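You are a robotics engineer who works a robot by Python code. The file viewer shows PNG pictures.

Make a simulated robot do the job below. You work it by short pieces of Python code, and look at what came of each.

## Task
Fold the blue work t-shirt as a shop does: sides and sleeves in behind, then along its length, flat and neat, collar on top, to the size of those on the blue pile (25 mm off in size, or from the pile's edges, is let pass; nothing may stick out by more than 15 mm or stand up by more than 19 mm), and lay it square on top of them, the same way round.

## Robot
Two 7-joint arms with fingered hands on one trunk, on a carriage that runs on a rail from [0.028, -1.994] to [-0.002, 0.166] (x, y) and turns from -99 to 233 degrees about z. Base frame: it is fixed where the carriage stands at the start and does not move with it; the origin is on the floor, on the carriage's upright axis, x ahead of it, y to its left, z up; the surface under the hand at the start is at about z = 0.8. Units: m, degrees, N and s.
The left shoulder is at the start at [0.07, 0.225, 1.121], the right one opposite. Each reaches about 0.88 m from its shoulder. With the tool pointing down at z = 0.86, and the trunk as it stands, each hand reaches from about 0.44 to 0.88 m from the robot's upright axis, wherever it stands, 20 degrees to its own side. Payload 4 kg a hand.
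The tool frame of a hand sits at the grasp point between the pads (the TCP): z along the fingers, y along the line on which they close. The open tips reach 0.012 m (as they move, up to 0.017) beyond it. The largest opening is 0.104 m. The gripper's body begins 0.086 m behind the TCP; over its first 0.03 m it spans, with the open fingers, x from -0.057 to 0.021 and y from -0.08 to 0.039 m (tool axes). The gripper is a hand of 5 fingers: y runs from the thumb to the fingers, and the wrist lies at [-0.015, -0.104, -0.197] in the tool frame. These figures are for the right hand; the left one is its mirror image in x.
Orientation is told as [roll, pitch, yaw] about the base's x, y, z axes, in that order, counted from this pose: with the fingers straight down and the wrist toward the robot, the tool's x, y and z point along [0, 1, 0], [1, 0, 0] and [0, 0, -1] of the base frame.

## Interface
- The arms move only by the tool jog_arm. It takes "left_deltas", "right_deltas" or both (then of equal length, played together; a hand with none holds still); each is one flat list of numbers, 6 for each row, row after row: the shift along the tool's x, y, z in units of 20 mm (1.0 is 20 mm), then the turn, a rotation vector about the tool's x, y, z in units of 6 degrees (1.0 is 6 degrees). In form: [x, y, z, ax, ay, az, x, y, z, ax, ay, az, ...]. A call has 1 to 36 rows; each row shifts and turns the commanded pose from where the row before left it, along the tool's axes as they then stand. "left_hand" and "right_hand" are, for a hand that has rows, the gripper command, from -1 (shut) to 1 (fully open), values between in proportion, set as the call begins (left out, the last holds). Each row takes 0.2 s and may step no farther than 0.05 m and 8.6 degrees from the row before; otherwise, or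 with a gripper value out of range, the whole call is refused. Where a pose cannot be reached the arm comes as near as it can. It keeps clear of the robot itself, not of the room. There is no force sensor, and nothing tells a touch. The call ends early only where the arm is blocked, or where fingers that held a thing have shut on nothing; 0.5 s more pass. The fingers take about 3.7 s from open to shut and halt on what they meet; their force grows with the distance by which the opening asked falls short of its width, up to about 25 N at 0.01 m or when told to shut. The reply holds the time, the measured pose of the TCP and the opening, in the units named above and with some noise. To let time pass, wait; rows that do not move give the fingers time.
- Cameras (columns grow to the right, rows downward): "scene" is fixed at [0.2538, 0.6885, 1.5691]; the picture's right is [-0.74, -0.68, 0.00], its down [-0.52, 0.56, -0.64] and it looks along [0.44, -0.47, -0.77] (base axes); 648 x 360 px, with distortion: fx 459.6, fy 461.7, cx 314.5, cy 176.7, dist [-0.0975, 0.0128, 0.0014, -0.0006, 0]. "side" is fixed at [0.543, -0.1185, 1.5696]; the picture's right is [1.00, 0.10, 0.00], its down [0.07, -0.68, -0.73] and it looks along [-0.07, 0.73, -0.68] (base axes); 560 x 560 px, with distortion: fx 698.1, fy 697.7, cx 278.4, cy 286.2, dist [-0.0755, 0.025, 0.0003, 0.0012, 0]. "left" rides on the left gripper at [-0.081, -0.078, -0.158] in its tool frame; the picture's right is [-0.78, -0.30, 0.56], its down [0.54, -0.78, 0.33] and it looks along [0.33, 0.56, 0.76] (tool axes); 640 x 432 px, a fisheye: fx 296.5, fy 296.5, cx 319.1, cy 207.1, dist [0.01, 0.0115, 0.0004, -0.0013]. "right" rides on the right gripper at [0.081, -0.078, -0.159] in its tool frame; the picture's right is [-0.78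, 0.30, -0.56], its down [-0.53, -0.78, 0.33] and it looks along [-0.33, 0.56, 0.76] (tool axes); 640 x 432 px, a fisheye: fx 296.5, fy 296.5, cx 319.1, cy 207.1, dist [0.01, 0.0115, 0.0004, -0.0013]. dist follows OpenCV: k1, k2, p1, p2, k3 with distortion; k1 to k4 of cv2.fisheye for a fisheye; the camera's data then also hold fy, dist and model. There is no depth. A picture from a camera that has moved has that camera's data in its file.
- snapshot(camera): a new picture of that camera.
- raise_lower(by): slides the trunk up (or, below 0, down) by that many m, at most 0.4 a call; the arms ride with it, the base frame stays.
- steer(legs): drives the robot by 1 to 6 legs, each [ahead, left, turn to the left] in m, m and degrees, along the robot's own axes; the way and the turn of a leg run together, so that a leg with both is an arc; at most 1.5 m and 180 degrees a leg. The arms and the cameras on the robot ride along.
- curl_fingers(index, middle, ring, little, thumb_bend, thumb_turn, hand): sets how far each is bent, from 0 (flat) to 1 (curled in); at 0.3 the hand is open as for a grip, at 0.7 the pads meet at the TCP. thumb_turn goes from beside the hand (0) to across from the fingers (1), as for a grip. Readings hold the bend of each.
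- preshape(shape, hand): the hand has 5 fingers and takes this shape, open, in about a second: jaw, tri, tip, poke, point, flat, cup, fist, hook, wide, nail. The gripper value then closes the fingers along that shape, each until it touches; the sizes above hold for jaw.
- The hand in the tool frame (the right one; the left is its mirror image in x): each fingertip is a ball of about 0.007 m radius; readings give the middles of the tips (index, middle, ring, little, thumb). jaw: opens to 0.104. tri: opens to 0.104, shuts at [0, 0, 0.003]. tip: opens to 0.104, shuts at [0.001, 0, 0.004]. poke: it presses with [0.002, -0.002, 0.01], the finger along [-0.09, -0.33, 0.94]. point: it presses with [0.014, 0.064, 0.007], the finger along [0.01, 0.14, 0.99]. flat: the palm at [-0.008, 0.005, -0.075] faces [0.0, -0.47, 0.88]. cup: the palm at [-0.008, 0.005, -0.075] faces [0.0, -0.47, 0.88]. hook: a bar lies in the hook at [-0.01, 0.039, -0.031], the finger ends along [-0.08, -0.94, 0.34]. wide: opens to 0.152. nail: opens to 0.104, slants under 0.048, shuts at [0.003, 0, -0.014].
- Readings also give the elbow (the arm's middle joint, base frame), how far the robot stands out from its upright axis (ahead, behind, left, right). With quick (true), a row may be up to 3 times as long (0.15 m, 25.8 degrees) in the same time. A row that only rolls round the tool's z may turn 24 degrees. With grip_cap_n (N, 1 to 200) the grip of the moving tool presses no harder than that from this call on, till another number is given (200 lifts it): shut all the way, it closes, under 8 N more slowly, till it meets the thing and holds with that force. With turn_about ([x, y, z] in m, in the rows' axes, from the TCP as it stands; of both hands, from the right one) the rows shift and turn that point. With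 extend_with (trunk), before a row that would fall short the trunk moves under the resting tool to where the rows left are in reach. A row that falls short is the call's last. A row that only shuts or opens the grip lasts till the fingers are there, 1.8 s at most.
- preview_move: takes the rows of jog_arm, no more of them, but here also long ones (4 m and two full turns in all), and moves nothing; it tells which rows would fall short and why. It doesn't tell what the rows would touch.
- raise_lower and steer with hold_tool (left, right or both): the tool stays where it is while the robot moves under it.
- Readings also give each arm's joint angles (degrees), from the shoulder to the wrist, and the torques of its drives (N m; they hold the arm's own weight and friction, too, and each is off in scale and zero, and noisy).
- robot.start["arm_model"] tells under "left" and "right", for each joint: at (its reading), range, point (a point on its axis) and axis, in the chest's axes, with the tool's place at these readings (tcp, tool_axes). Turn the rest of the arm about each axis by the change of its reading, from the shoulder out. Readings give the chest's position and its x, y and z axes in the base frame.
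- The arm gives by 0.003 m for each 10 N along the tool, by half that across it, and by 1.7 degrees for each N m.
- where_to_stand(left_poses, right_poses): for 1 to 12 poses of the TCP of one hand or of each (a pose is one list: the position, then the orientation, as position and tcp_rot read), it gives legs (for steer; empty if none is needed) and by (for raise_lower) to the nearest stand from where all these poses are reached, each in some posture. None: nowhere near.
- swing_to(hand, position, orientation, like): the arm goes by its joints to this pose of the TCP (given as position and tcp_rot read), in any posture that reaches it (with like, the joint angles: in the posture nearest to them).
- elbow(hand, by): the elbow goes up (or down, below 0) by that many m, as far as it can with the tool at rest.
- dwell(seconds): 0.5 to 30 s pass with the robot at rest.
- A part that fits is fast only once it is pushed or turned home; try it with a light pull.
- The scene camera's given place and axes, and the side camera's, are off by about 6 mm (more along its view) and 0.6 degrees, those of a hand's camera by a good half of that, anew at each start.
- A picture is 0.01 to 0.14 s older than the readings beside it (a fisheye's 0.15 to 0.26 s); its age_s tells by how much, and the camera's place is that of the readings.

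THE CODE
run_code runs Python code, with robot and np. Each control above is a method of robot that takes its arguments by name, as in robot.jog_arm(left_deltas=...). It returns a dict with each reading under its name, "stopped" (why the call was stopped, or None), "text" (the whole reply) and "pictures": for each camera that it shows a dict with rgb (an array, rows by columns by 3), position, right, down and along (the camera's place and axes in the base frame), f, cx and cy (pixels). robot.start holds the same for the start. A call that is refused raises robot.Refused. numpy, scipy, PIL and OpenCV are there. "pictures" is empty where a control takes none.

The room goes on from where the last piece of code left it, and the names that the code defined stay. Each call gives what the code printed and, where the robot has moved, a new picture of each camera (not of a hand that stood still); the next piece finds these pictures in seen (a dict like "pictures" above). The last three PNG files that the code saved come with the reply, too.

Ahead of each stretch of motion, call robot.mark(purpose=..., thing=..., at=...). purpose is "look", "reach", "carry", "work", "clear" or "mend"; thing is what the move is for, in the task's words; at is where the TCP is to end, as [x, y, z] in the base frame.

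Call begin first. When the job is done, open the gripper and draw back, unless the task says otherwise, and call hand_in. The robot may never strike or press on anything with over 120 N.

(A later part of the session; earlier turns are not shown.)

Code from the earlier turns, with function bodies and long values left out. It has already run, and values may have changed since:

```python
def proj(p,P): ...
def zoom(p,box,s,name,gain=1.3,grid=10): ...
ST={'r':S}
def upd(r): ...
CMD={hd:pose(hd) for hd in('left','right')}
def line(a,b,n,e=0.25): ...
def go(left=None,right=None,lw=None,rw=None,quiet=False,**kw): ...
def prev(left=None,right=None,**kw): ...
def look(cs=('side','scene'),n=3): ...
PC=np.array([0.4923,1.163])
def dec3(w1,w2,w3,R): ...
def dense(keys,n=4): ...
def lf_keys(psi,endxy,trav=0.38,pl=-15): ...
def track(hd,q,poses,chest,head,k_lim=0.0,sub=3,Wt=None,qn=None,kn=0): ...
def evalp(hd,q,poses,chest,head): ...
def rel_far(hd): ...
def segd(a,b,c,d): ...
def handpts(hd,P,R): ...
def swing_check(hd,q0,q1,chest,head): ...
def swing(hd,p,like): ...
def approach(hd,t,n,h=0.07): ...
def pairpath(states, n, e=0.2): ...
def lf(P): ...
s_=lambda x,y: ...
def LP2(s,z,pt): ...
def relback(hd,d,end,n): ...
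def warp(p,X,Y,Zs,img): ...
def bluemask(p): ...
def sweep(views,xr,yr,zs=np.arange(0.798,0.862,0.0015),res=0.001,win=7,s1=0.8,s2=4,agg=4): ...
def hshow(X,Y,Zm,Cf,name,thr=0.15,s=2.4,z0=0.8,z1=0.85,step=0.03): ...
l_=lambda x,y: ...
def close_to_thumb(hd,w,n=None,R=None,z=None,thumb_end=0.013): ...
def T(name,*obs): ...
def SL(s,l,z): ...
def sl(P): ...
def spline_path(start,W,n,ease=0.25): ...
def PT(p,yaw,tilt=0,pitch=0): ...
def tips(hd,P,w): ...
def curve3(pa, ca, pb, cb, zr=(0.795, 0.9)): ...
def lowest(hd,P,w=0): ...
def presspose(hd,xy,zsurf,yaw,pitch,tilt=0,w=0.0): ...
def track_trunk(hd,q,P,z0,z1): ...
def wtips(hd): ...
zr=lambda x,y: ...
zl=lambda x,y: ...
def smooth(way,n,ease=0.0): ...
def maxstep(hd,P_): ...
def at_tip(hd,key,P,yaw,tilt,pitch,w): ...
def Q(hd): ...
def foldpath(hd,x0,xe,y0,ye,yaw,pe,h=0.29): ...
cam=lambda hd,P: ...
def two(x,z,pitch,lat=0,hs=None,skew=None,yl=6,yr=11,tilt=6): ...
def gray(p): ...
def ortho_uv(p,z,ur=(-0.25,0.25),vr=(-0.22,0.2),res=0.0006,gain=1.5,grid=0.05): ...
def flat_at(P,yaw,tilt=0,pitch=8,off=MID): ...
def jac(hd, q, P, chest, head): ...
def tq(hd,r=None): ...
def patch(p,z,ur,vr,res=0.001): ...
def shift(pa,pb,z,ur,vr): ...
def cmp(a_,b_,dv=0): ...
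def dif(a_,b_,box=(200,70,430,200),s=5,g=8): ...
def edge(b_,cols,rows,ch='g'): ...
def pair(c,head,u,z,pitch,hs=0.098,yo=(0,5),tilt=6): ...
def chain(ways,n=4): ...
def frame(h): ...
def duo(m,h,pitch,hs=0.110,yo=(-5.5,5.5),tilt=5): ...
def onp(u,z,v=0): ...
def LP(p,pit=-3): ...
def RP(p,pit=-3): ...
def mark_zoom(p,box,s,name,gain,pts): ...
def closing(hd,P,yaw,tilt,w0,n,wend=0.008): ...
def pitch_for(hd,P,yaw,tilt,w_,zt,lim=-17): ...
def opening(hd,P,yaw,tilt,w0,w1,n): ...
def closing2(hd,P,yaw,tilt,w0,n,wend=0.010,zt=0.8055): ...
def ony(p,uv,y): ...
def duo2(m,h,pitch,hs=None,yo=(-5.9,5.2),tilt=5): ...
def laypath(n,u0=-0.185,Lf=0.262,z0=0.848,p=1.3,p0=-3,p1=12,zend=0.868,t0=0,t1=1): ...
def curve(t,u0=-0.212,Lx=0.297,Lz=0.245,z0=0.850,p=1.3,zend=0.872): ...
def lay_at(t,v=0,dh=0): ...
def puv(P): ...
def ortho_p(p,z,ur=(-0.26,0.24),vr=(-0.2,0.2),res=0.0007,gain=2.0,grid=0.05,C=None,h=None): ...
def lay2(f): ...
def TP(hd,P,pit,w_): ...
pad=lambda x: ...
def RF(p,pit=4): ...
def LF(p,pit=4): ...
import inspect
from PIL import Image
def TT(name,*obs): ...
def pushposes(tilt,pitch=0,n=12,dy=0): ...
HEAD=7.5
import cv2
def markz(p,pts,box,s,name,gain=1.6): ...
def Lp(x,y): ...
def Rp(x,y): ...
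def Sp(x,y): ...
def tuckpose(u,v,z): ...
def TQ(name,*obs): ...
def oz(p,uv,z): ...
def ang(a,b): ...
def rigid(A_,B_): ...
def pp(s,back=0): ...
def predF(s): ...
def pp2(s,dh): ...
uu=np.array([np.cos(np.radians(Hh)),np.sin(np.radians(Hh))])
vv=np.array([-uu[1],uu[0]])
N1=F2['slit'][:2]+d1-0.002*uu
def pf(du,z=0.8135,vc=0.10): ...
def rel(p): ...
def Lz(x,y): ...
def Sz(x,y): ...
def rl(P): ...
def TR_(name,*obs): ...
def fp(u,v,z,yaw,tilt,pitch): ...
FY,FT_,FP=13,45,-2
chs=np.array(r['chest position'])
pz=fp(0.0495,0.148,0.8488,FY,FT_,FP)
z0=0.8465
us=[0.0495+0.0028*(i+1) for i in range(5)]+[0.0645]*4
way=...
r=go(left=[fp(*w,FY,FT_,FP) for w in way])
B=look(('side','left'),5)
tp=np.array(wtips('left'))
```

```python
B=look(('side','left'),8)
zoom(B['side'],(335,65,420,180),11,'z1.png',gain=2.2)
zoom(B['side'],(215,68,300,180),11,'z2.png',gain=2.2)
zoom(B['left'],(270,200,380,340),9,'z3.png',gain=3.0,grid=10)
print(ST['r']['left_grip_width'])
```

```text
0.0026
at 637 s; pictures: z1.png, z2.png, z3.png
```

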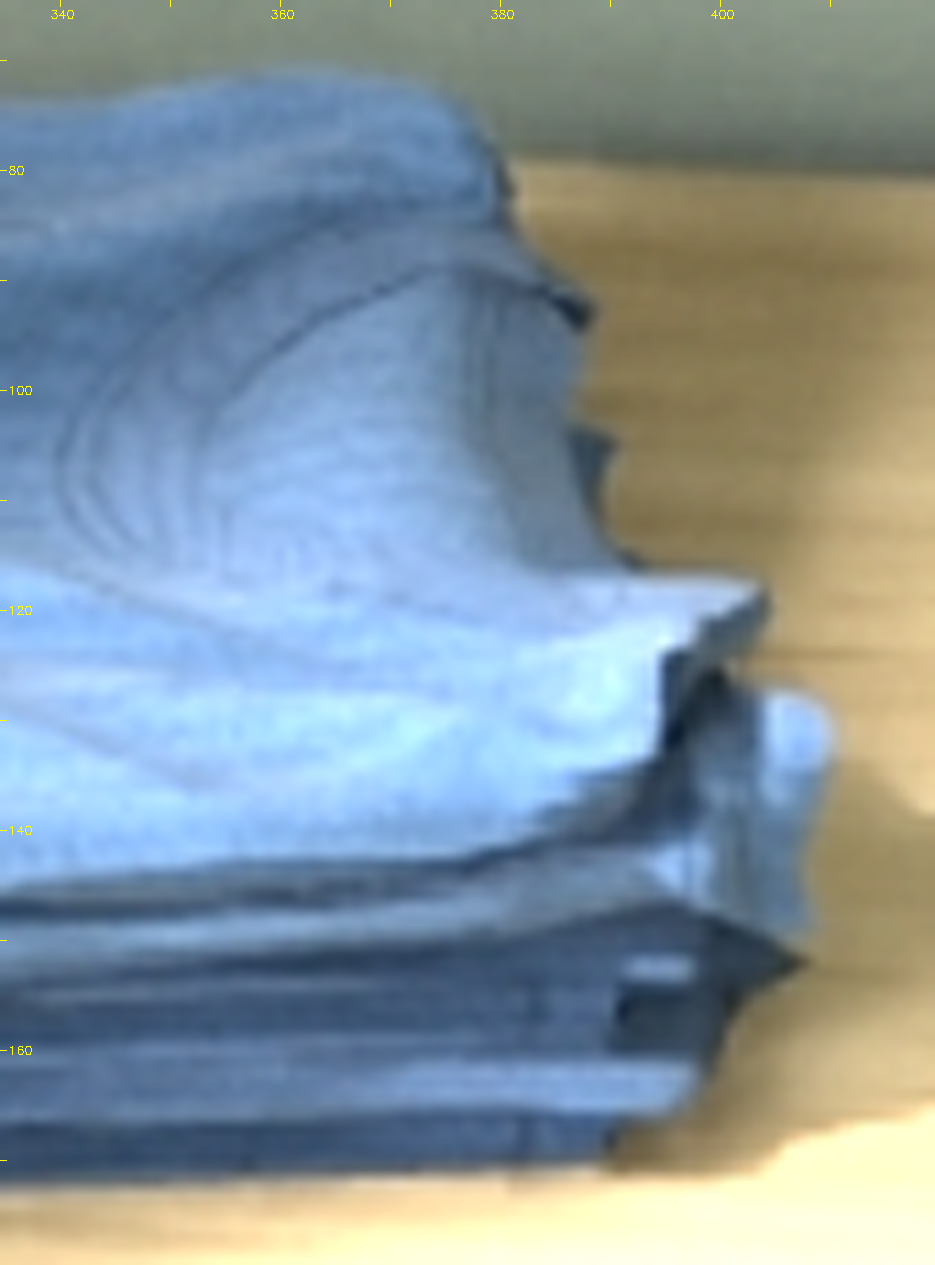

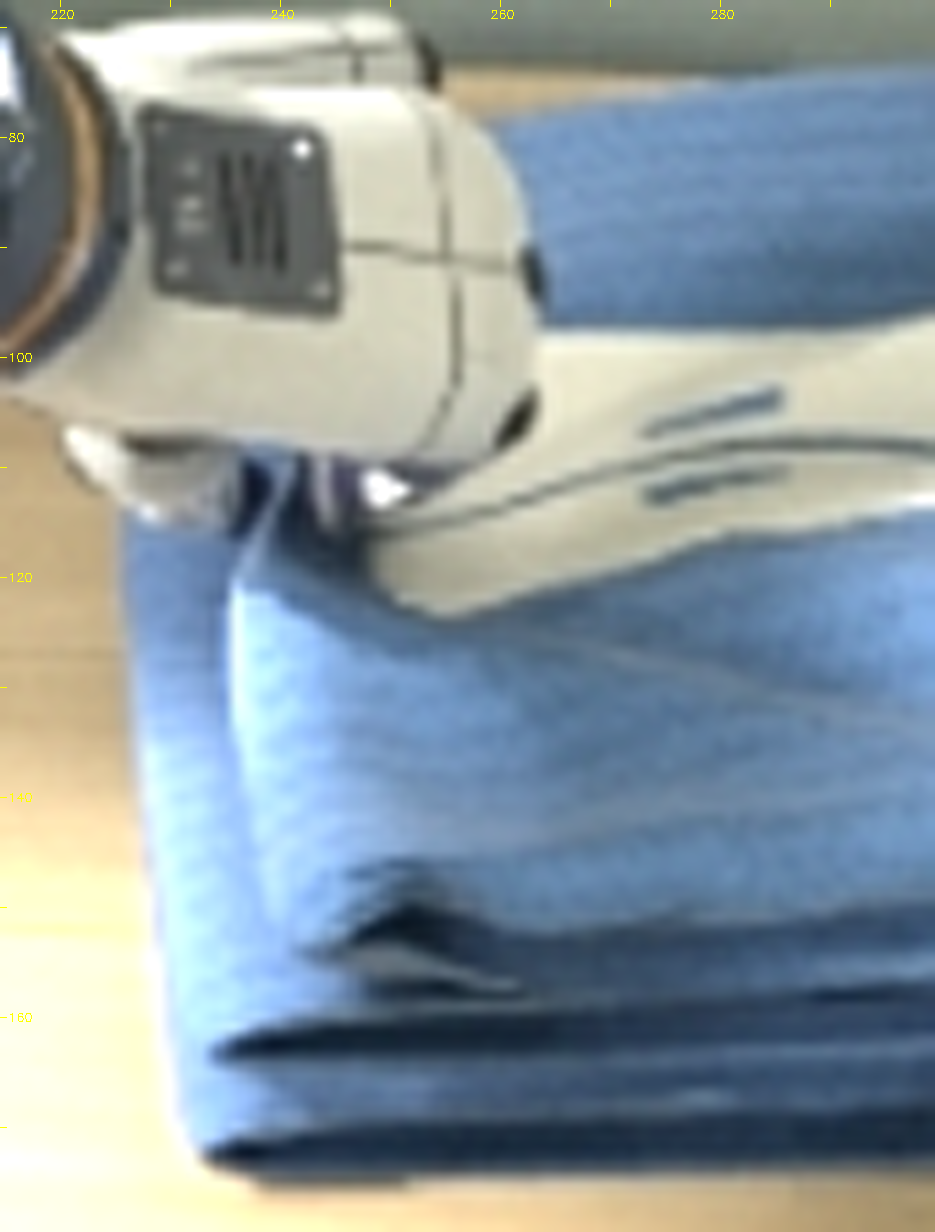

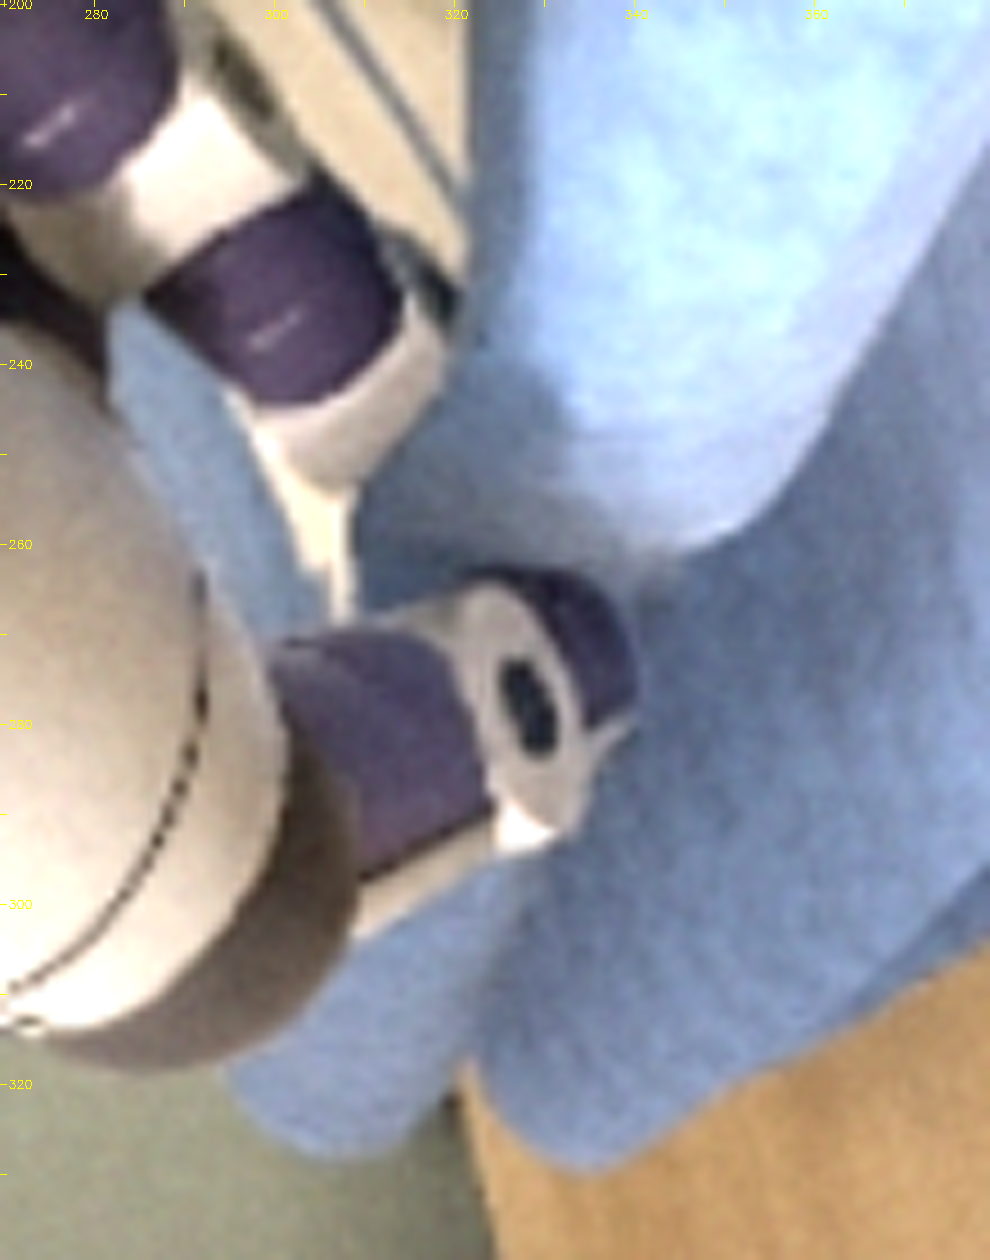

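```python
way=[(0.0495,0.859),(0.047,0.858),(0.044,0.857),(0.041,0.857),(0.038,0.858),(0.035,0.861),(0.032,0.867),(0.029,0.877),(0.026,0.892),(0.022,0.908),(0.019,0.92),(0.018,0.925)]
P_l=[fp(u,0.1455-0.15*max(0,z-0.867),z,FY,FT_,FP) for u,z in way]
robot.mark(purpose='clear',thing='fold of the blue work t-shirt',at=[float(x) for x in P_l[-1][0]])
r=go(left=P_l,lw=0.04)
B=look(('side','left'),8)
Brel=B
zoom(B['side'],(190,60,420,190),6,'z1.png',gain=1.7)
zoom(B['left'],(240,0,620,400),3,'z2.png',gain=2.6,grid=20)
```

```text
t 639.3 stopped None base [0.0003, 0.1648, 7.5] chest [-0.0027, 0.1629, 1.0909]
  left [0.3119 1.1254 0.9249] [45.0, -1.9, 12.9] err mm [ 0.1 -0.3 -0.1] w 0.0405 elbow [0.022, 0.735, 1.09] q [93.7, 88.2, -98.4, 51.0, 76.1, -31.0, -37.3]
at 639 s; pictures: scene, left, side, z1.png, z2.png
```

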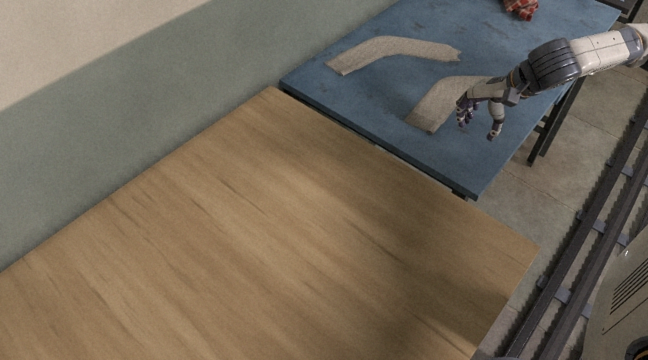

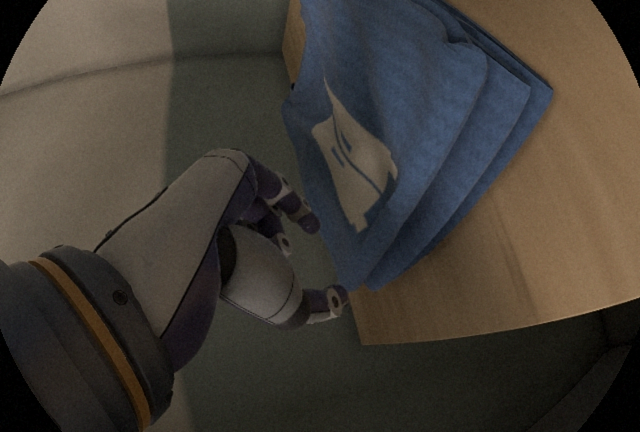

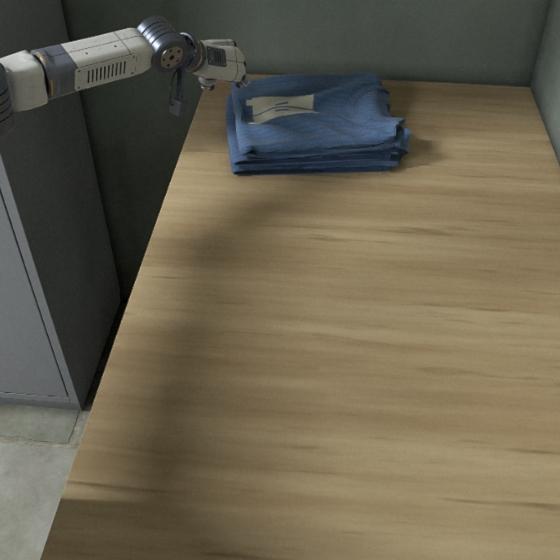

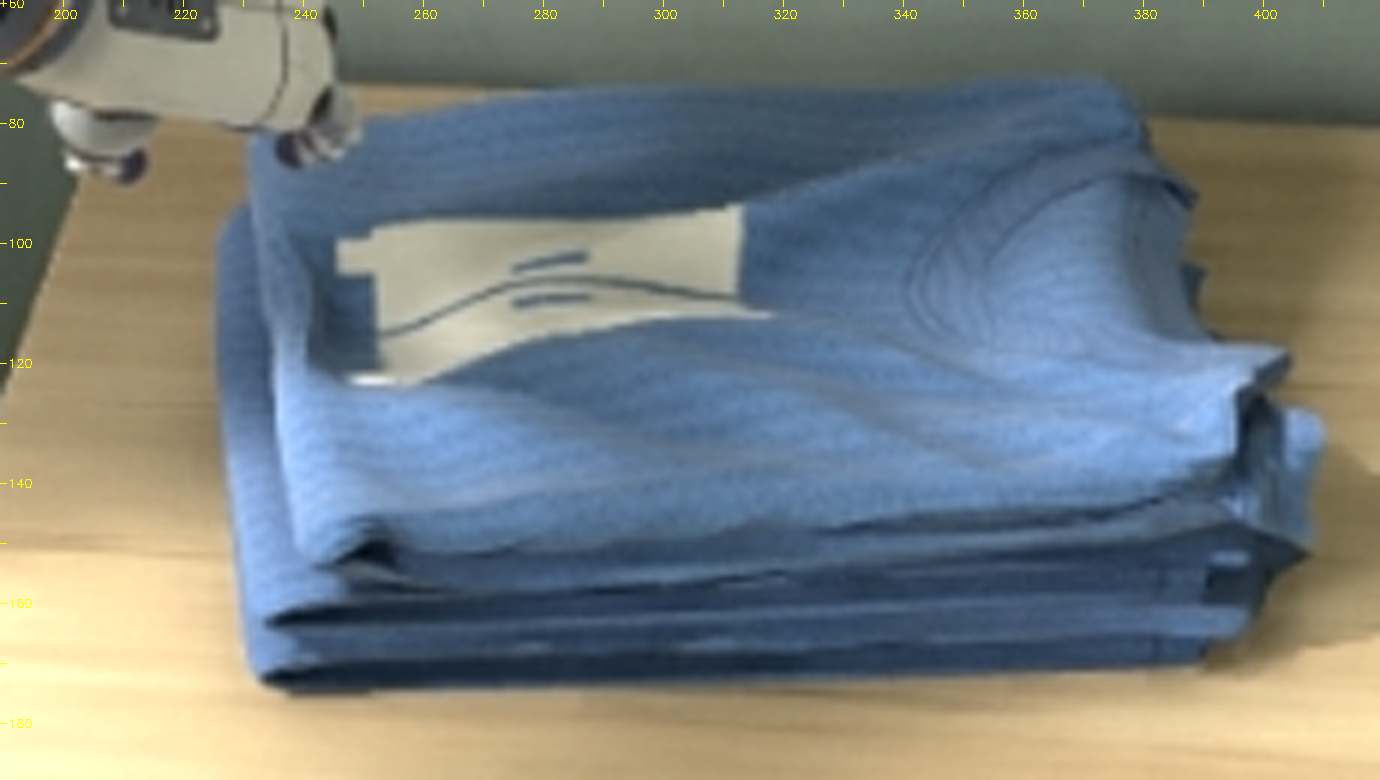

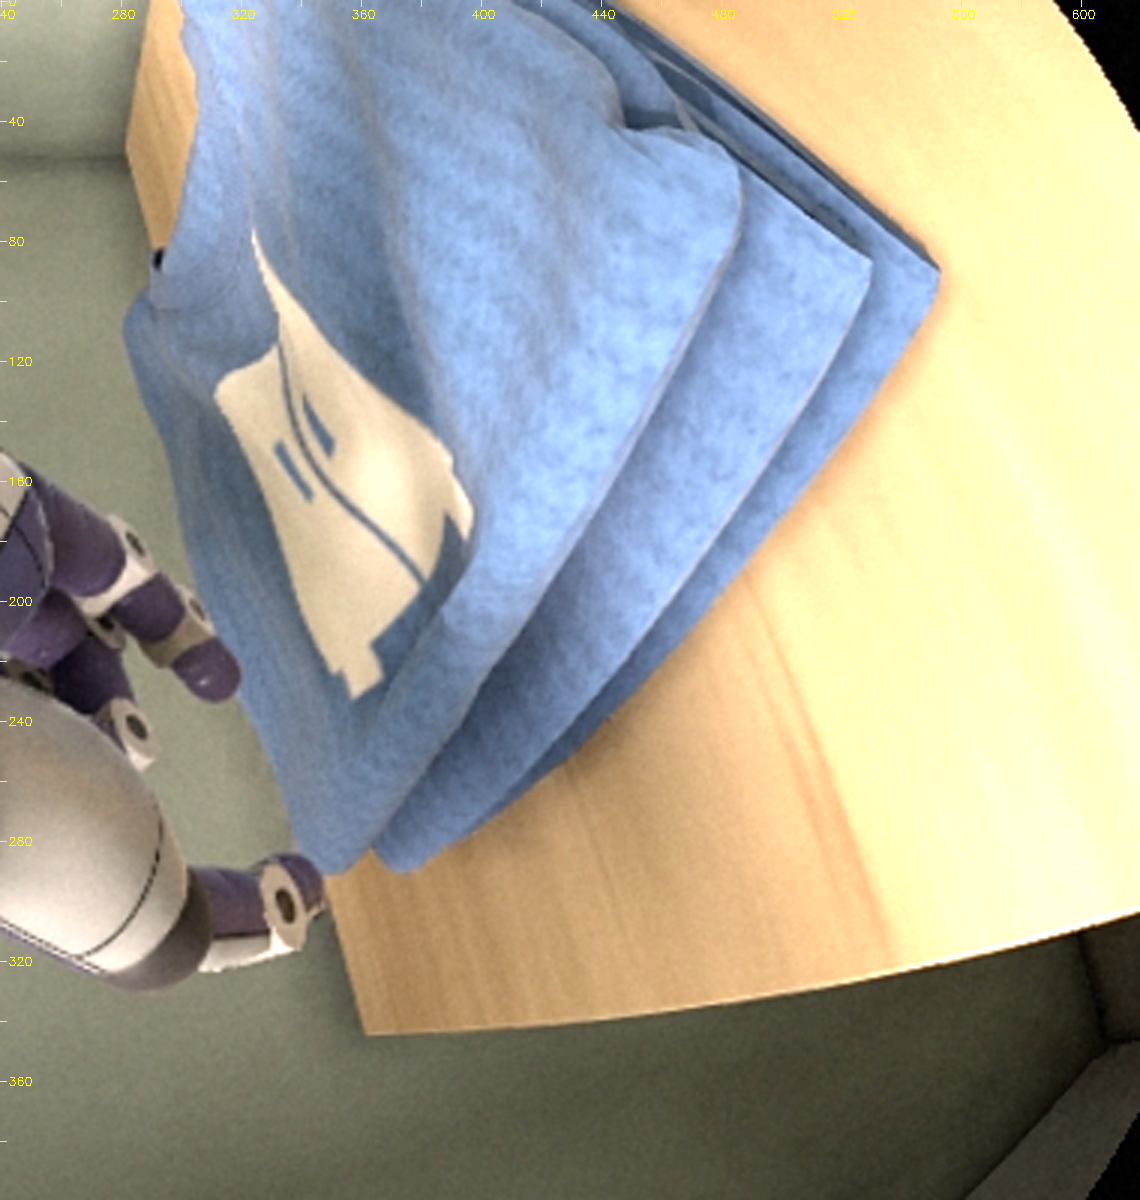

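```python
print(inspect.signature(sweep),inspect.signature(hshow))
cur=CMD['left']
for tgt in [PT(np.array([0.33,1.05,1.0]),90,-8,-8),PT(np.array([0.35,1.06,1.0]),80,0,-12),PT(np.array([0.34,1.08,0.99]),90,-10,-20)]:
    path=line(cur,tgt,14)
    m,e,qs,el=evalp('left',Q('left'),path,chs,HEAD)
    c=cam('left',tgt)
    pc=dict(B['left']); pc.update(c if isinstance(c,dict) else {})
    pts=[np.r_[N1+u*uu+v*vv,0.86] for u,v in [(0.03,0),(0.38,0),(0.38,0.3),(0.03,0.3)]]
    print(round(m,1),round(e,4),np.round(qs[-1]),np.round(pc['position'],3),np.round(np.array([np.ravel(proj(pc,p)) for p in pts])).tolist(),maxstep('left',path))
```

```text
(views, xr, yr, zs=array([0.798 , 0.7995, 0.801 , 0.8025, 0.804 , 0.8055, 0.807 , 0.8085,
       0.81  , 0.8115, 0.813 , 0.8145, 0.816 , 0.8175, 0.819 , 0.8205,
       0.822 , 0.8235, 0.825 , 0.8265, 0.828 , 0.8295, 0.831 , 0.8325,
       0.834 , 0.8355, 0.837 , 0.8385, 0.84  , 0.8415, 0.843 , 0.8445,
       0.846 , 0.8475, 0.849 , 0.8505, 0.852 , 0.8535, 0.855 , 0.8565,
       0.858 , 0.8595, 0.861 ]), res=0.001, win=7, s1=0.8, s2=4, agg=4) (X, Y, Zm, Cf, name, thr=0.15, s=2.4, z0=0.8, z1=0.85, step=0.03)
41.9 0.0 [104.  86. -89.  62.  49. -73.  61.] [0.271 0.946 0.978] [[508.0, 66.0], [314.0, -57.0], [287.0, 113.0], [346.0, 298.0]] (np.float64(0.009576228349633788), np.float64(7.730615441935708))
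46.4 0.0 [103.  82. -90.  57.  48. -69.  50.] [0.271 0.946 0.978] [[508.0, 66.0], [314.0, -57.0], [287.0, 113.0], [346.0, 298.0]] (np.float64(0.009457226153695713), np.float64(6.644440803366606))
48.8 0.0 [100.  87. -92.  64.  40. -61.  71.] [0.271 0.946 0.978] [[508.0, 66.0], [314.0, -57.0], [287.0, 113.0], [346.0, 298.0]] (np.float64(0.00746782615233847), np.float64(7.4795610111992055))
at 639 s; pictures: none, as the robot has not moved
```

```python
def camat(P):
    pc=dict(B['left']); R_=P[1]
    pc['position']=P[0]+R_@np.array([-0.081,-0.078,-0.158])
    for k,a in [('right',[-0.78,-0.30,0.56]),('down',[0.54,-0.78,0.33]),('along',[0.33,0.56,0.76])]:
        a=np.array(a); pc[k]=R_@(a/np.linalg.norm(a))
    return pc
pts=[np.r_[N1+u*uu+v*vv,0.86] for u,v in [(0.03,0),(0.38,0),(0.38,0.3),(0.03,0.3)]]
print(np.round(np.array([np.ravel(proj(camat(cur),p)) for p in pts])).tolist())
for p,y,t,pi in [([0.33,1.05,1.0],90,-8,-8),([0.33,1.07,0.99],90,-20,-12),([0.37,1.07,0.99],85,-15,-15),([0.35,1.08,0.99],75,-15,-15),([0.36,1.09,1.0],80,-10,-25),([0.38,1.07,1.0],70,-20,-15)]:
    tgt=PT(np.array(p),y,t,pi)
    path=line(cur,tgt,14)
    m,e,qs,el=evalp('left',Q('left'),path,chs,HEAD)
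    pc=camat(tgt)
    print(p,y,t,pi,round(m,1),round(e,4),np.round(qs[-1]),np.round(pc['position'],3),np.round(np.array([np.ravel(proj(pc,p)) for p in pts])).tolist())
```

```text
[[506.0, 70.0], [314.0, -54.0], [289.0, 114.0], [347.0, 299.0]]
[0.33, 1.05, 1.0] 90 -8 -8 41.9 0.0 [104.  86. -89.  62.  49. -73.  61.] [0.388 0.949 1.155] [[422.0, 352.0], [635.0, 144.0], [471.0, 56.0], [309.0, 176.0]]
[0.33, 1.07, 0.99] 90 -20 -12 48.9 0.0 [102.  92. -91.  65.  52. -58.  67.] [0.352 0.957 1.146] [[406.0, 389.0], [617.0, 196.0], [465.0, 102.0], [291.0, 200.0]]
[0.37, 1.07, 0.99] 85 -15 -15 48.8 0.0 [100.  86. -91.  60.  51. -56.  63.] [0.397 0.947 1.137] [[383.0, 406.0], [604.0, 182.0], [439.0, 105.0], [272.0, 224.0]]
[0.35, 1.08, 0.99] 75 -15 -15 48.9 0.0 [101.  89. -91.  57.  63. -49.  45.] [0.355 0.954 1.137] [[424.0, 398.0], [582.0, 154.0], [414.0, 106.0], [265.0, 239.0]]
[0.36, 1.09, 1.0] 80 -10 -25 48.8 0.0 [ 99.  88. -92.  62.  41. -50.  63.] [0.387 0.941 1.121] [[428.0, 439.0], [630.0, 176.0], [456.0, 130.0], [299.0, 263.0]]
[0.38, 1.07, 1.0] 70 -20 -15 48.9 0.0 [102.  87. -91.  54.  73. -45.  37.] [0.359 0.949 1.15 ] [[389.0, 411.0], [536.0, 174.0], [375.0, 129.0], [229.0, 261.0]]
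at 639 s; pictures: none, as the robot has not moved
```

```python
tgt=PT(np.array([0.315,1.06,1.0]),85,-6,-8)
pc=camat(tgt); print(np.round(pc['position'],3),np.round(np.array([np.ravel(proj(pc,p)) for p in pts])).tolist())
path=line(cur,tgt,15,0.12); print(maxstep('left',path)); txt=prev(path,None); print(txt)
if 'every' in txt:
    robot.mark(purpose='look',thing='blue work t-shirt on the blue pile',at=[float(x) for x in tgt[0]])
    r=go(left=path)
    B=look(('side','left'),12); Btop=B
    zoom(B['left'],(280,20,640,380),3,'z1.png',gain=2.6,grid=20)
    zoom(B['side'],(210,60,420,185),6,'z2.png',gain=1.8)
```

```text
[0.37  0.955 1.153] [[449.0, 347.0], [633.0, 120.0], [462.0, 49.0], [311.0, 182.0]]
(np.float64(0.007282537183267559), np.float64(6.028262727266577))
every row is in reach
t 642.6 stopped None base [0.0003, 0.1648, 7.5] chest [-0.0027, 0.1629, 1.0909]
  left [0.3158 1.0599 0.9997] [-5.8, -8.4, 84.9] err mm [ 0.8 -0.1 -0.3] w 0.0405 elbow [0.028, 0.736, 1.1] q [100.9, 87.1, -84.5, 60.2, 51.0, -70.6, 52.5]
at 643 s; pictures: scene, left, side, z1.png, z2.png
```

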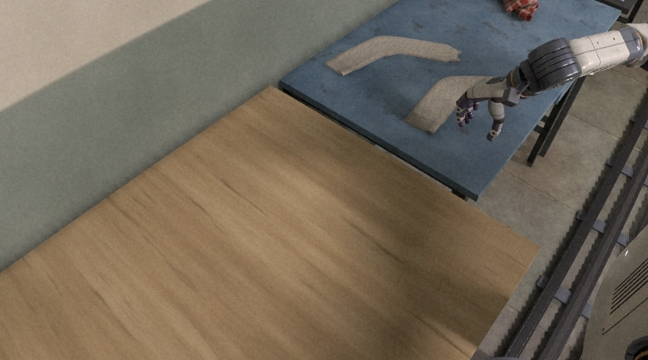

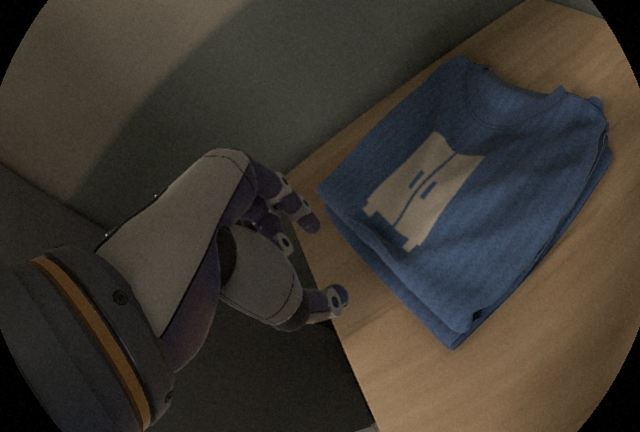

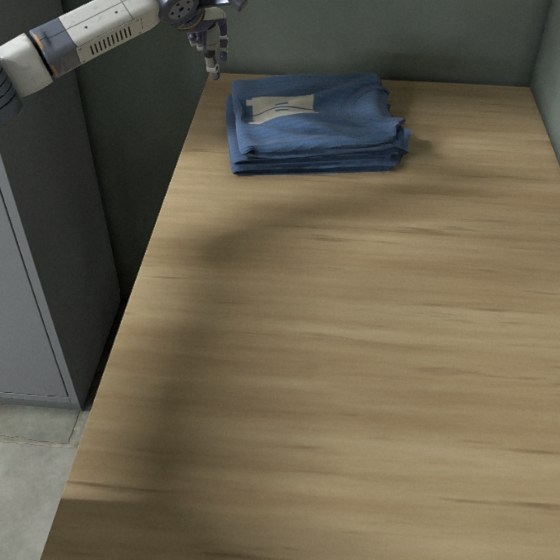

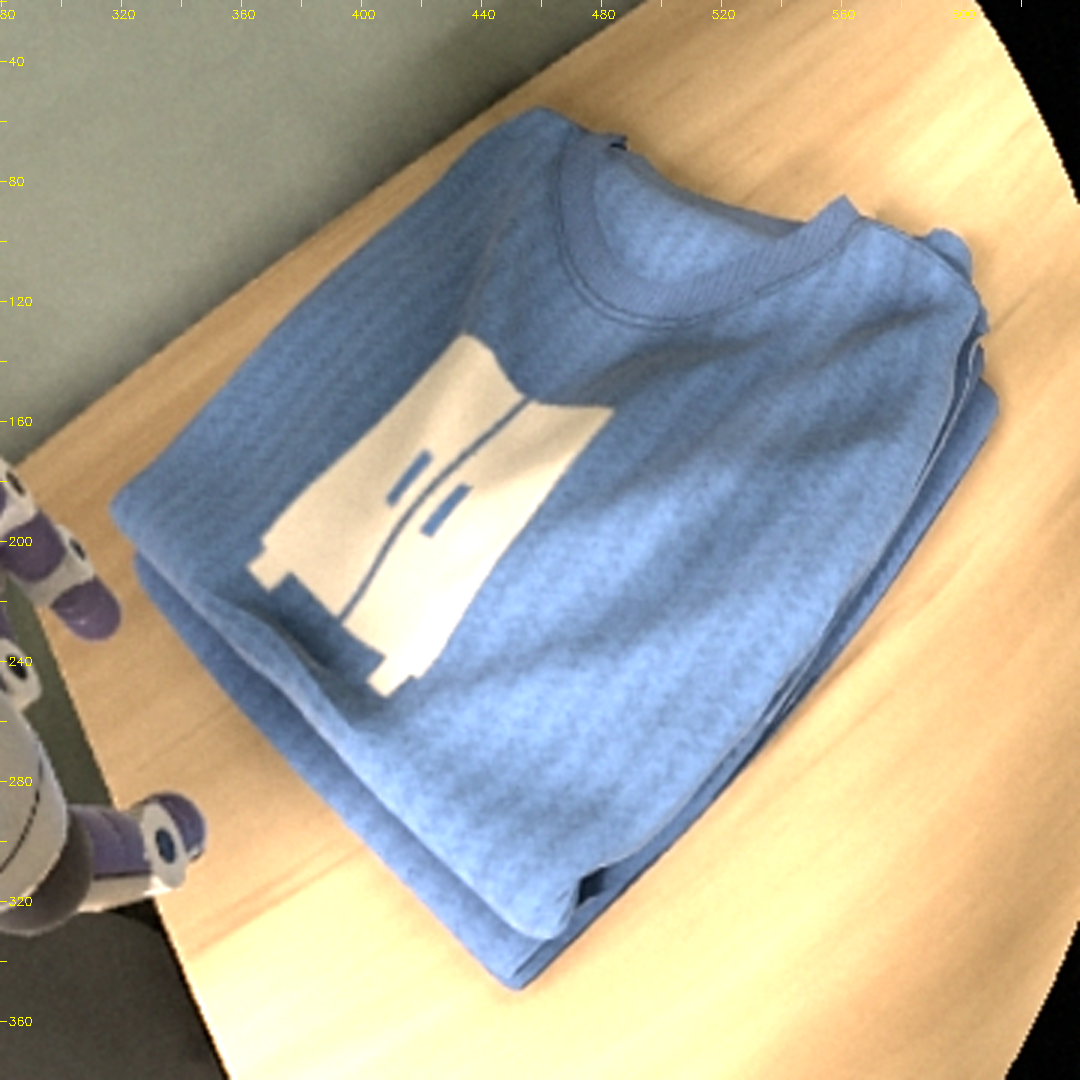

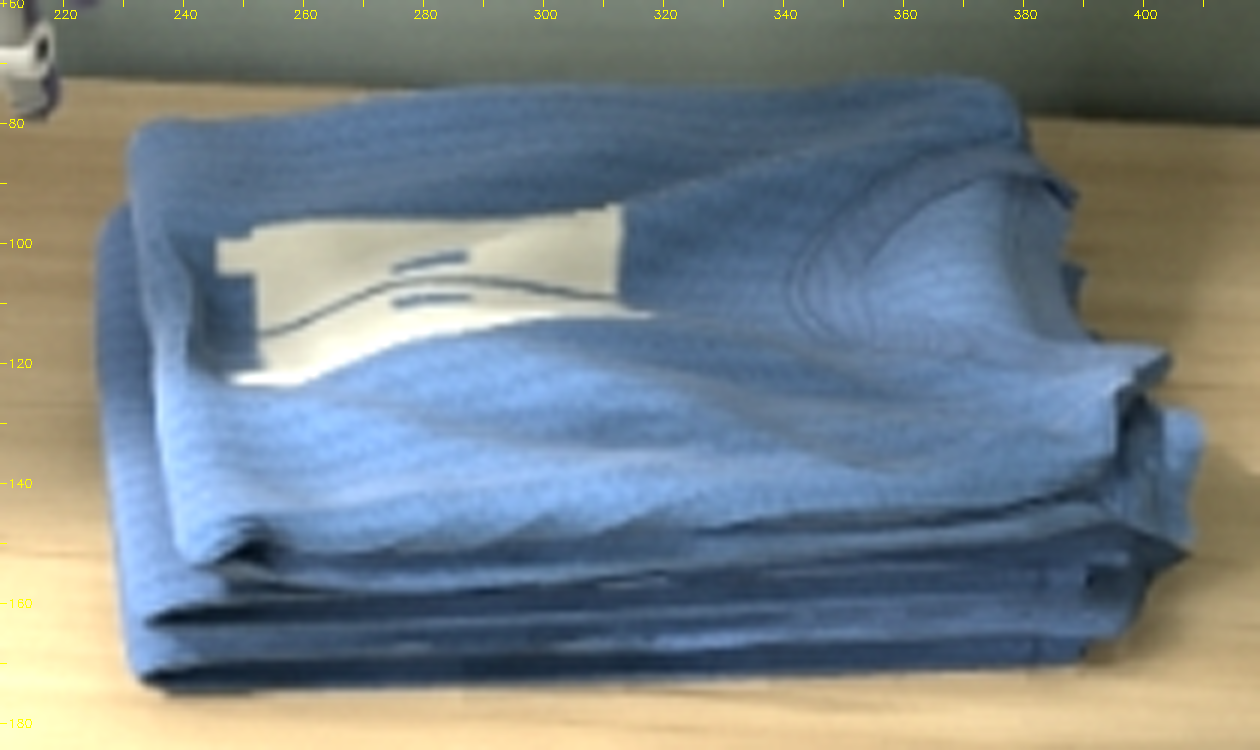

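```python
def Lq(x,y): return (280+x/3-0.5,20+y/3-0.5)
def Sq(x,y): return (210+x/6-0.5,60+y/6-0.5)
Pts={}
for nm,l,s in [('print NE',(467,333),(621,205)),('print SE',(614,407),(657,316)),('print mid E',(528,398),(617,298)),
               ('foot far',(246,568),(217,240)),('mid W',(341,622),(257,333)),('foot near',(385,698),(232,381)),
               ('collar tip R',(846,195),(1170,358)),('collar tip L',(626,137),(1079,197)),('neck R',(862,217),(1122,382)),
               ('hem top',(945,229),(1190,409)),('hem corner',(989,329),(1190,541)),('sh R',(978,298),(1108,460)),
               ('collar bottom',(580,290),(787,272)),('slab corner',(512,982),(146,622)),('fold corner near',(548,938),(203,567))]:
    Pts[nm]=TR_(nm,('left',Lq(*l)),('side',Sq(*s)))
out=sweep([Btop['left'],Btop['side'],Brel['left']],(0.28,0.72),(0.97,1.36),zs=np.arange(0.83,0.895,0.0015),res=0.0015,win=9)
print([np.shape(o) for o in out])
hshow(*out,'z1.png',z0=0.835,z1=0.885)
```

```text
print NE [0.205 0.207 0.864] [0.0004 0.0004]
print SE [0.209 0.125 0.866] [0.0003 0.0003]
print mid E [0.201 0.169 0.849] [0.0001 0.0001]
foot far [0.062 0.195 0.862] [0.0021 0.0021]
mid W [0.074 0.152 0.85 ] [0.0012 0.0012]
foot near [0.065 0.11  0.856] [0.0004 0.0004]
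collar tip R [0.384 0.113 0.854] [0.0037 0.0037]
collar tip L [0.38  0.246 0.844] [0.002 0.002]
neck R [0.366 0.096 0.859] [0.0067 0.0067]
hem top [0.378 0.059 0.866] [0.0036 0.0036]
hem corner [0.374 0.028 0.832] [0.0005 0.0005]
sh R [0.346 0.03  0.867] [0.0047 0.0047]
collar bottom [0.265 0.192 0.846] [0.002 0.002]
slab corner [0.033 0.004 0.831] [0.0001 0.0001]
fold corner near [0.051 0.005 0.85 ] [0.0001 0.0001]
[(294, 261), (294, 261), (294, 261), (294, 261)]
at 643 s; pictures: z1.png
```

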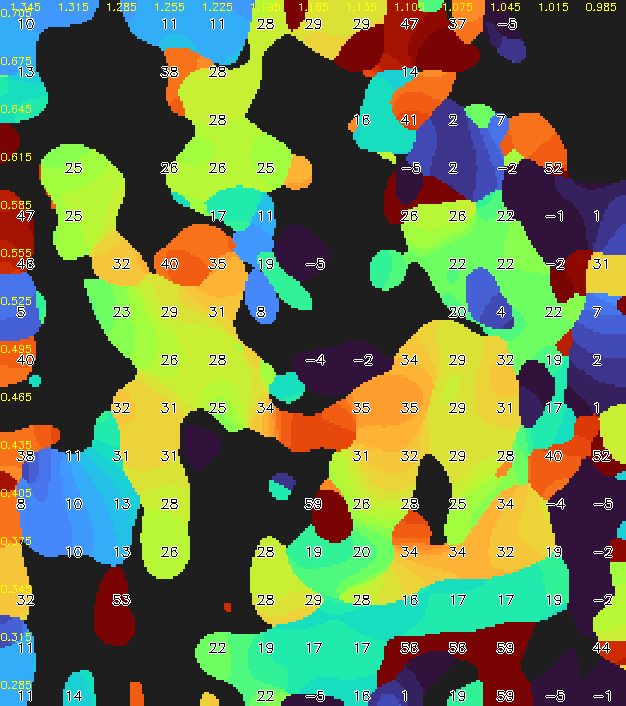

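```python
hT=11.4
uT=np.array([np.cos(np.radians(hT)),np.sin(np.radians(hT))]); vT=np.array([-uT[1],uT[0]])
CT=N1+0.0185*uu+0.147*vv+0.1775*uT
print(CT,PC)
o1=ortho_p(Btop['left'],0.852,ur=(-0.22,0.22),vr=(-0.2,0.2),res=0.00055,gain=2.6,C=np.r_[CT,0],h=hT)
print(type(o1))
o2=ortho_p(Btop['left'],0.829,ur=(-0.22,0.22),vr=(-0.2,0.2),res=0.00055,gain=2.6,C=np.r_[CT,0],h=hT)
for o,n in [(o1,'z1.png'),(o2,'z2.png')]:
    (o if isinstance(o,Image.Image) else Image.fromarray(np.asarray(o).astype(np.uint8))).save(n)
def rT(P): d=np.asarray(P)[:2]-CT; return np.round([d@uT,d@vT,P[2]],3)
for k,P in Pts.items(): print(k,rT(P))
```

```text
[0.48453069 1.17095717] [0.4923 1.163 ]
<class 'numpy.ndarray'>
print NE [0.011 0.056 0.864]
print SE [ 0.012 -0.026  0.866]
print mid E [0.005 0.018 0.849]
foot far [-0.133  0.047  0.862]
mid W [-0.122  0.003  0.85 ]
foot near [-0.132 -0.038  0.856]
collar tip R [ 0.188 -0.042  0.854]
collar tip L [0.186 0.092 0.844]
neck R [ 0.169 -0.059  0.859]
hem top [ 0.18  -0.095  0.866]
hem corner [ 0.175 -0.126  0.832]
sh R [ 0.147 -0.124  0.867]
collar bottom [0.07  0.04  0.846]
slab corner [-0.166 -0.143  0.831]
fold corner near [-0.148 -0.143  0.85 ]
at 643 s; pictures: z1.png, z2.png
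```

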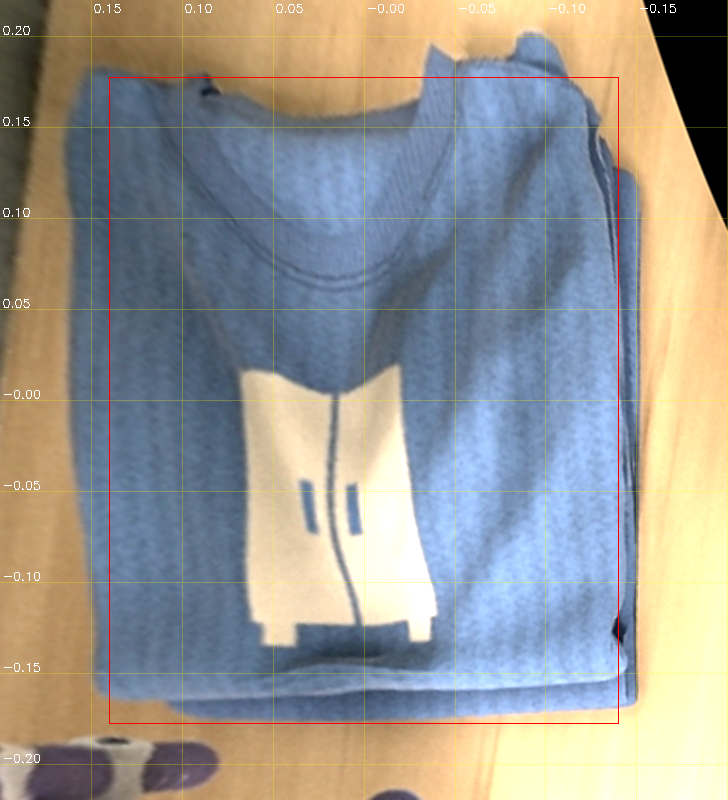

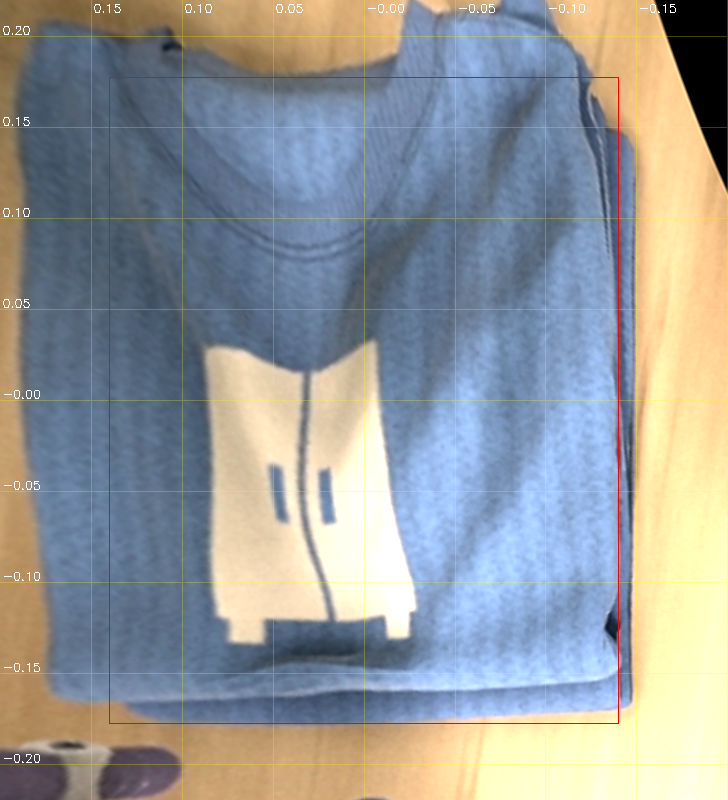

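```python
tgt2=PT(np.array([0.40,1.03,1.0]),85,-14,-12)
pc=camat(tgt2); print(np.round(pc['position'],3),np.round(np.array([np.ravel(proj(pc,p)) for p in pts])).tolist())
for t_ in [PT(np.array([0.40,1.03,1.0]),85,-6,-8),PT(np.array([0.39,1.02,1.0]),88,0,-10)]:
    pc=camat(t_); print(np.round(pc['position'],3),np.round(np.array([np.ravel(proj(pc,p)) for p in pts])).tolist())
tgt2=PT(np.array([0.39,1.02,1.0]),88,0,-10)
path=line(CMD['left'],tgt2,6); txt=prev(path,None); print(txt)
if 'every' in txt:
    robot.mark(purpose='clear',thing='blue work t-shirt on the blue pile',at=[float(x) for x in tgt2[0]])
    r=go(left=path)
    B=look(('side','left'),14); Btop2=B
    out=sweep([Btop['left'],Btop2['left']],(0.28,0.72),(0.97,1.36),zs=np.arange(0.79,0.90,0.001),res=0.001,win=11)
    hshow(*out,'z1.png',z0=0.835,z1=0.885,step=0.025)
```

```text
[0.43  0.915 1.153] [[344.0, 376.0], [565.0, 173.0], [413.0, 98.0], [253.0, 213.0]]
[0.455 0.925 1.153] [[361.0, 361.0], [579.0, 140.0], [416.0, 67.0], [265.0, 201.0]]
[0.467 0.913 1.142] [[378.0, 346.0], [605.0, 119.0], [438.0, 50.0], [291.0, 188.0]]
every row is in reach
t 644.4 stopped None base [0.0003, 0.1648, 7.5] chest [-0.0028, 0.1629, 1.0909]
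  left [0.3907 1.0197 0.9989] [0.3, -10.0, 87.9] err mm [ 0.7 -0.3 -1.1] w 0.0405 elbow [0.097, 0.73, 1.113] q [102.4, 75.2, -90.5, 57.6, 45.0, -78.7, 62.2]
at 644 s; pictures: scene, left, side, z1.png
```

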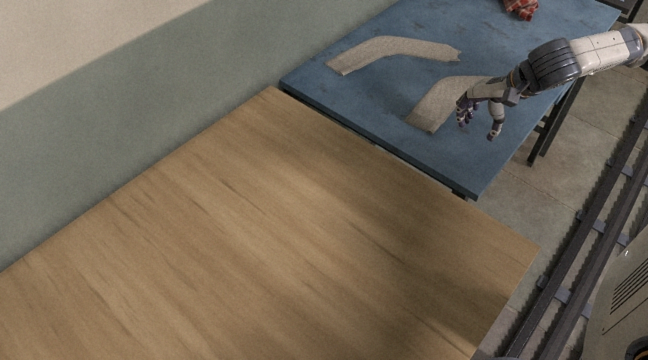

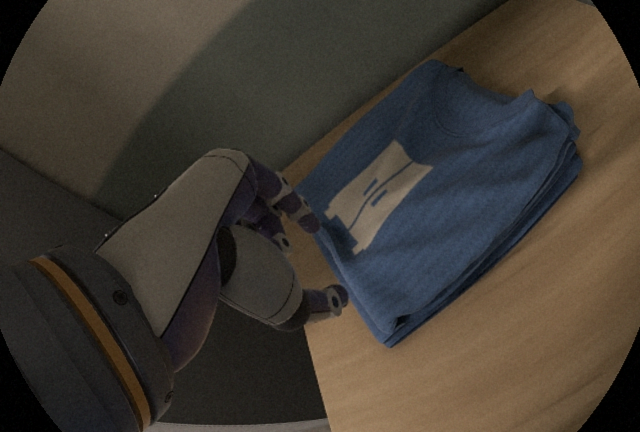

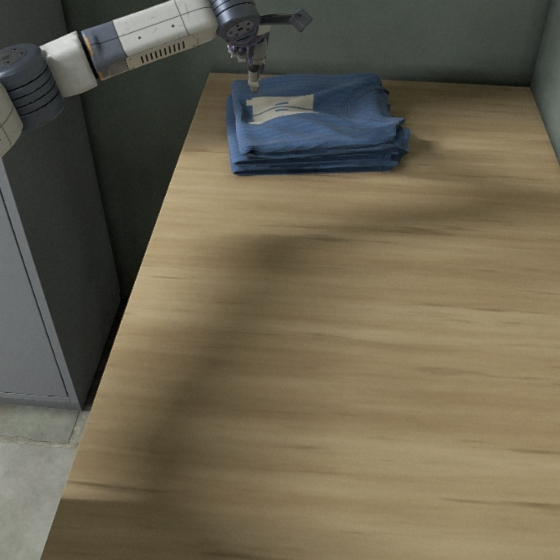

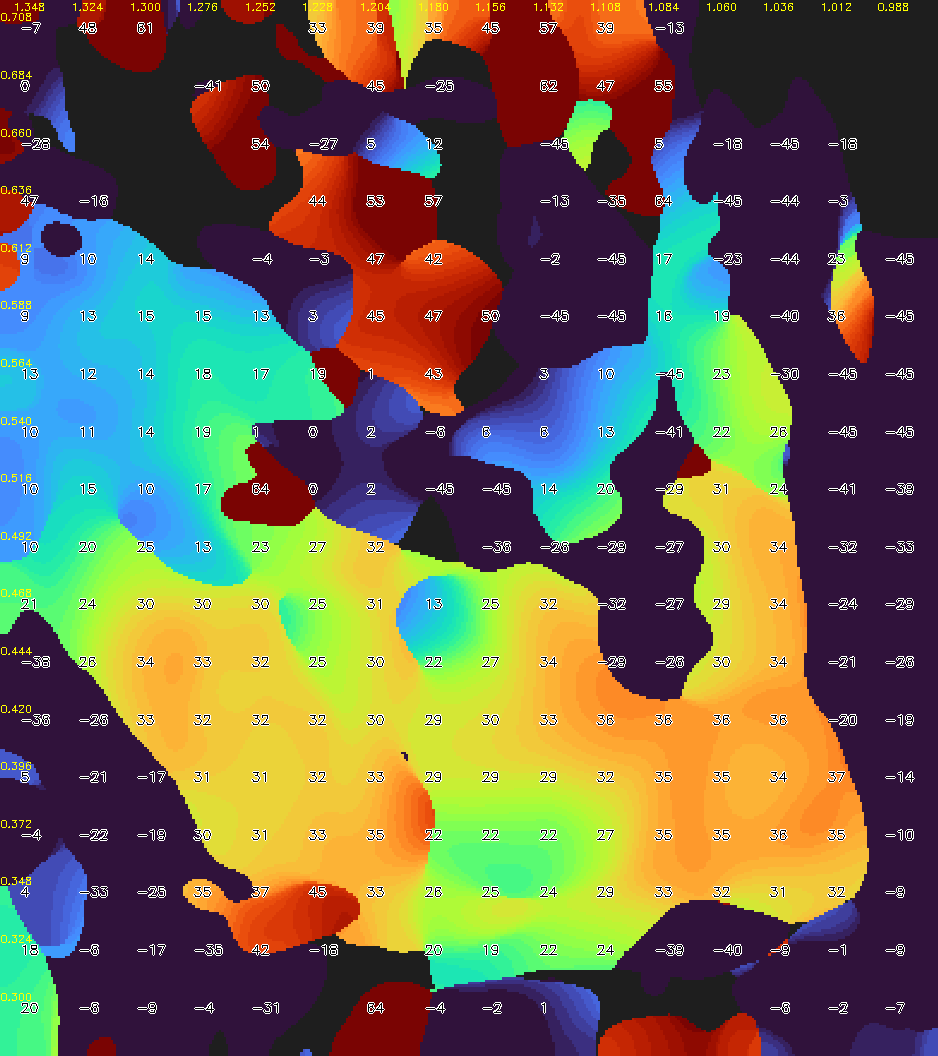

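```python
r=upd(robot.dwell(seconds=0.6))
B=look(('side','left'),16); Btop2b=B
def gray(p): return cv2.cvtColor(np.clip(p['rgb'],0,255).astype(np.float32),cv2.COLOR_RGB2GRAY)
sh_,resp=cv2.phaseCorrelate(gray(Btop2['left'])[40:340,370:600],gray(Btop2b['left'])[40:340,370:600]); print(sh_,resp, Btop2['left']['position']-Btop2b['left']['position'])
def orth(p,z,xr,yr,res):
    xs=np.arange(xr[0],xr[1],res); ys=np.arange(yr[0],yr[1],res)
    X_,Y_=np.meshgrid(xs,ys); P_=np.stack([X_,Y_,np.full_like(X_,z)],-1).reshape(-1,3)
    uv=np.asarray(proj(p,P_)).reshape(len(ys),len(xs),2).astype(np.float32)
    g=cv2.remap(gray(p),uv[...,0],uv[...,1],cv2.INTER_CUBIC)
    return g,uv,xs,ys
def bp(g,a=1.0,b=5): 
    g=np.log(np.maximum(g,3)); return cv2.GaussianBlur(g,(0,0),a)-cv2.GaussianBlur(g,(0,0),b)
def match(pa,pb,z,xr,yr,res=0.001,half=14,srch=14,step=10,thr=0.55,mask=None):
    ga,ua,xs,ys=orth(pa,z,xr,yr,res); gb,ub,_,_=orth(pb,z,xr,yr,res)
    a=bp(ga); b=bp(gb); M=[]
    for i in range(half+srch,len(ys)-half-srch-1,step):
        for j in range(half+srch,len(xs)-half-srch-1,step):
            if mask is not None and not mask(xs[j],ys[i]): continue
            t=a[i-half:i+half+1,j-half:j+half+1]; s=b[i-half-srch:i+half+srch+1,j-half-srch:j+half+srch+1]
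            c=cv2.matchTemplate(s,t,cv2.TM_CCOEFF_NORMED); _,mx,_,(x,y)=cv2.minMaxLoc(c)
            if mx<thr or x in(0,2*srch) or y in(0,2*srch): continue
            dx=0.5*(c[y,x-1]-c[y,x+1])/(c[y,x-1]-2*mx+c[y,x+1]); dy=0.5*(c[y-1,x]-c[y+1,x])/(c[y-1,x]-2*mx+c[y+1,x])
            jj=j+x-srch+dx; ii=i+y-srch+dy
            uvb=np.ravel(proj(pb,np.array([xs[0]+jj*res,ys[0]+ii*res,z])))
            M.append([xs[j],ys[i],(jj-j)*res,(ii-i)*res,mx,*ua[i,j],*uvb])
    return np.array(M),a,b
def inpile(x,y,m=0):
    d=np.array([x,y])-CT; return abs(d@uT)<0.18+m and abs(d@vT)<0.15+m
Ms,a_,b_=match(Btop['left'],Btop2b['left'],0.862,(0.26,0.74),(0.94,1.40),mask=lambda x,y:inpile(x,y,-0.005),thr=0.45)
print(len(Ms))
im=np.concatenate([a_,b_],1)[::-1]; Image.fromarray(np.clip(128+im*2500,0,255).astype(np.uint8)).resize((1440,690)).save('z1.png')
vis=np.full((920,960,3),255,np.uint8)
for m in Ms:
    x=int((m[0]-0.26)*2000); y=int(920-(m[1]-0.94)*2000)
    cv2.circle(vis,(x,y),2,(0,0,255),-1); cv2.line(vis,(x,y),(int(x+m[2]*3000),int(y-m[3]*3000)),(255,0,0),1)
Image.fromarray(vis).save('z2.png')
```

```text
(0.04685622842649195, -0.10113030064073314) 1.0101690589057075 [ 1.00175734e-04 -5.45746039e-07 -9.94275782e-05]
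920
at 645 s; pictures: scene, side, z1.png, z2.png
```

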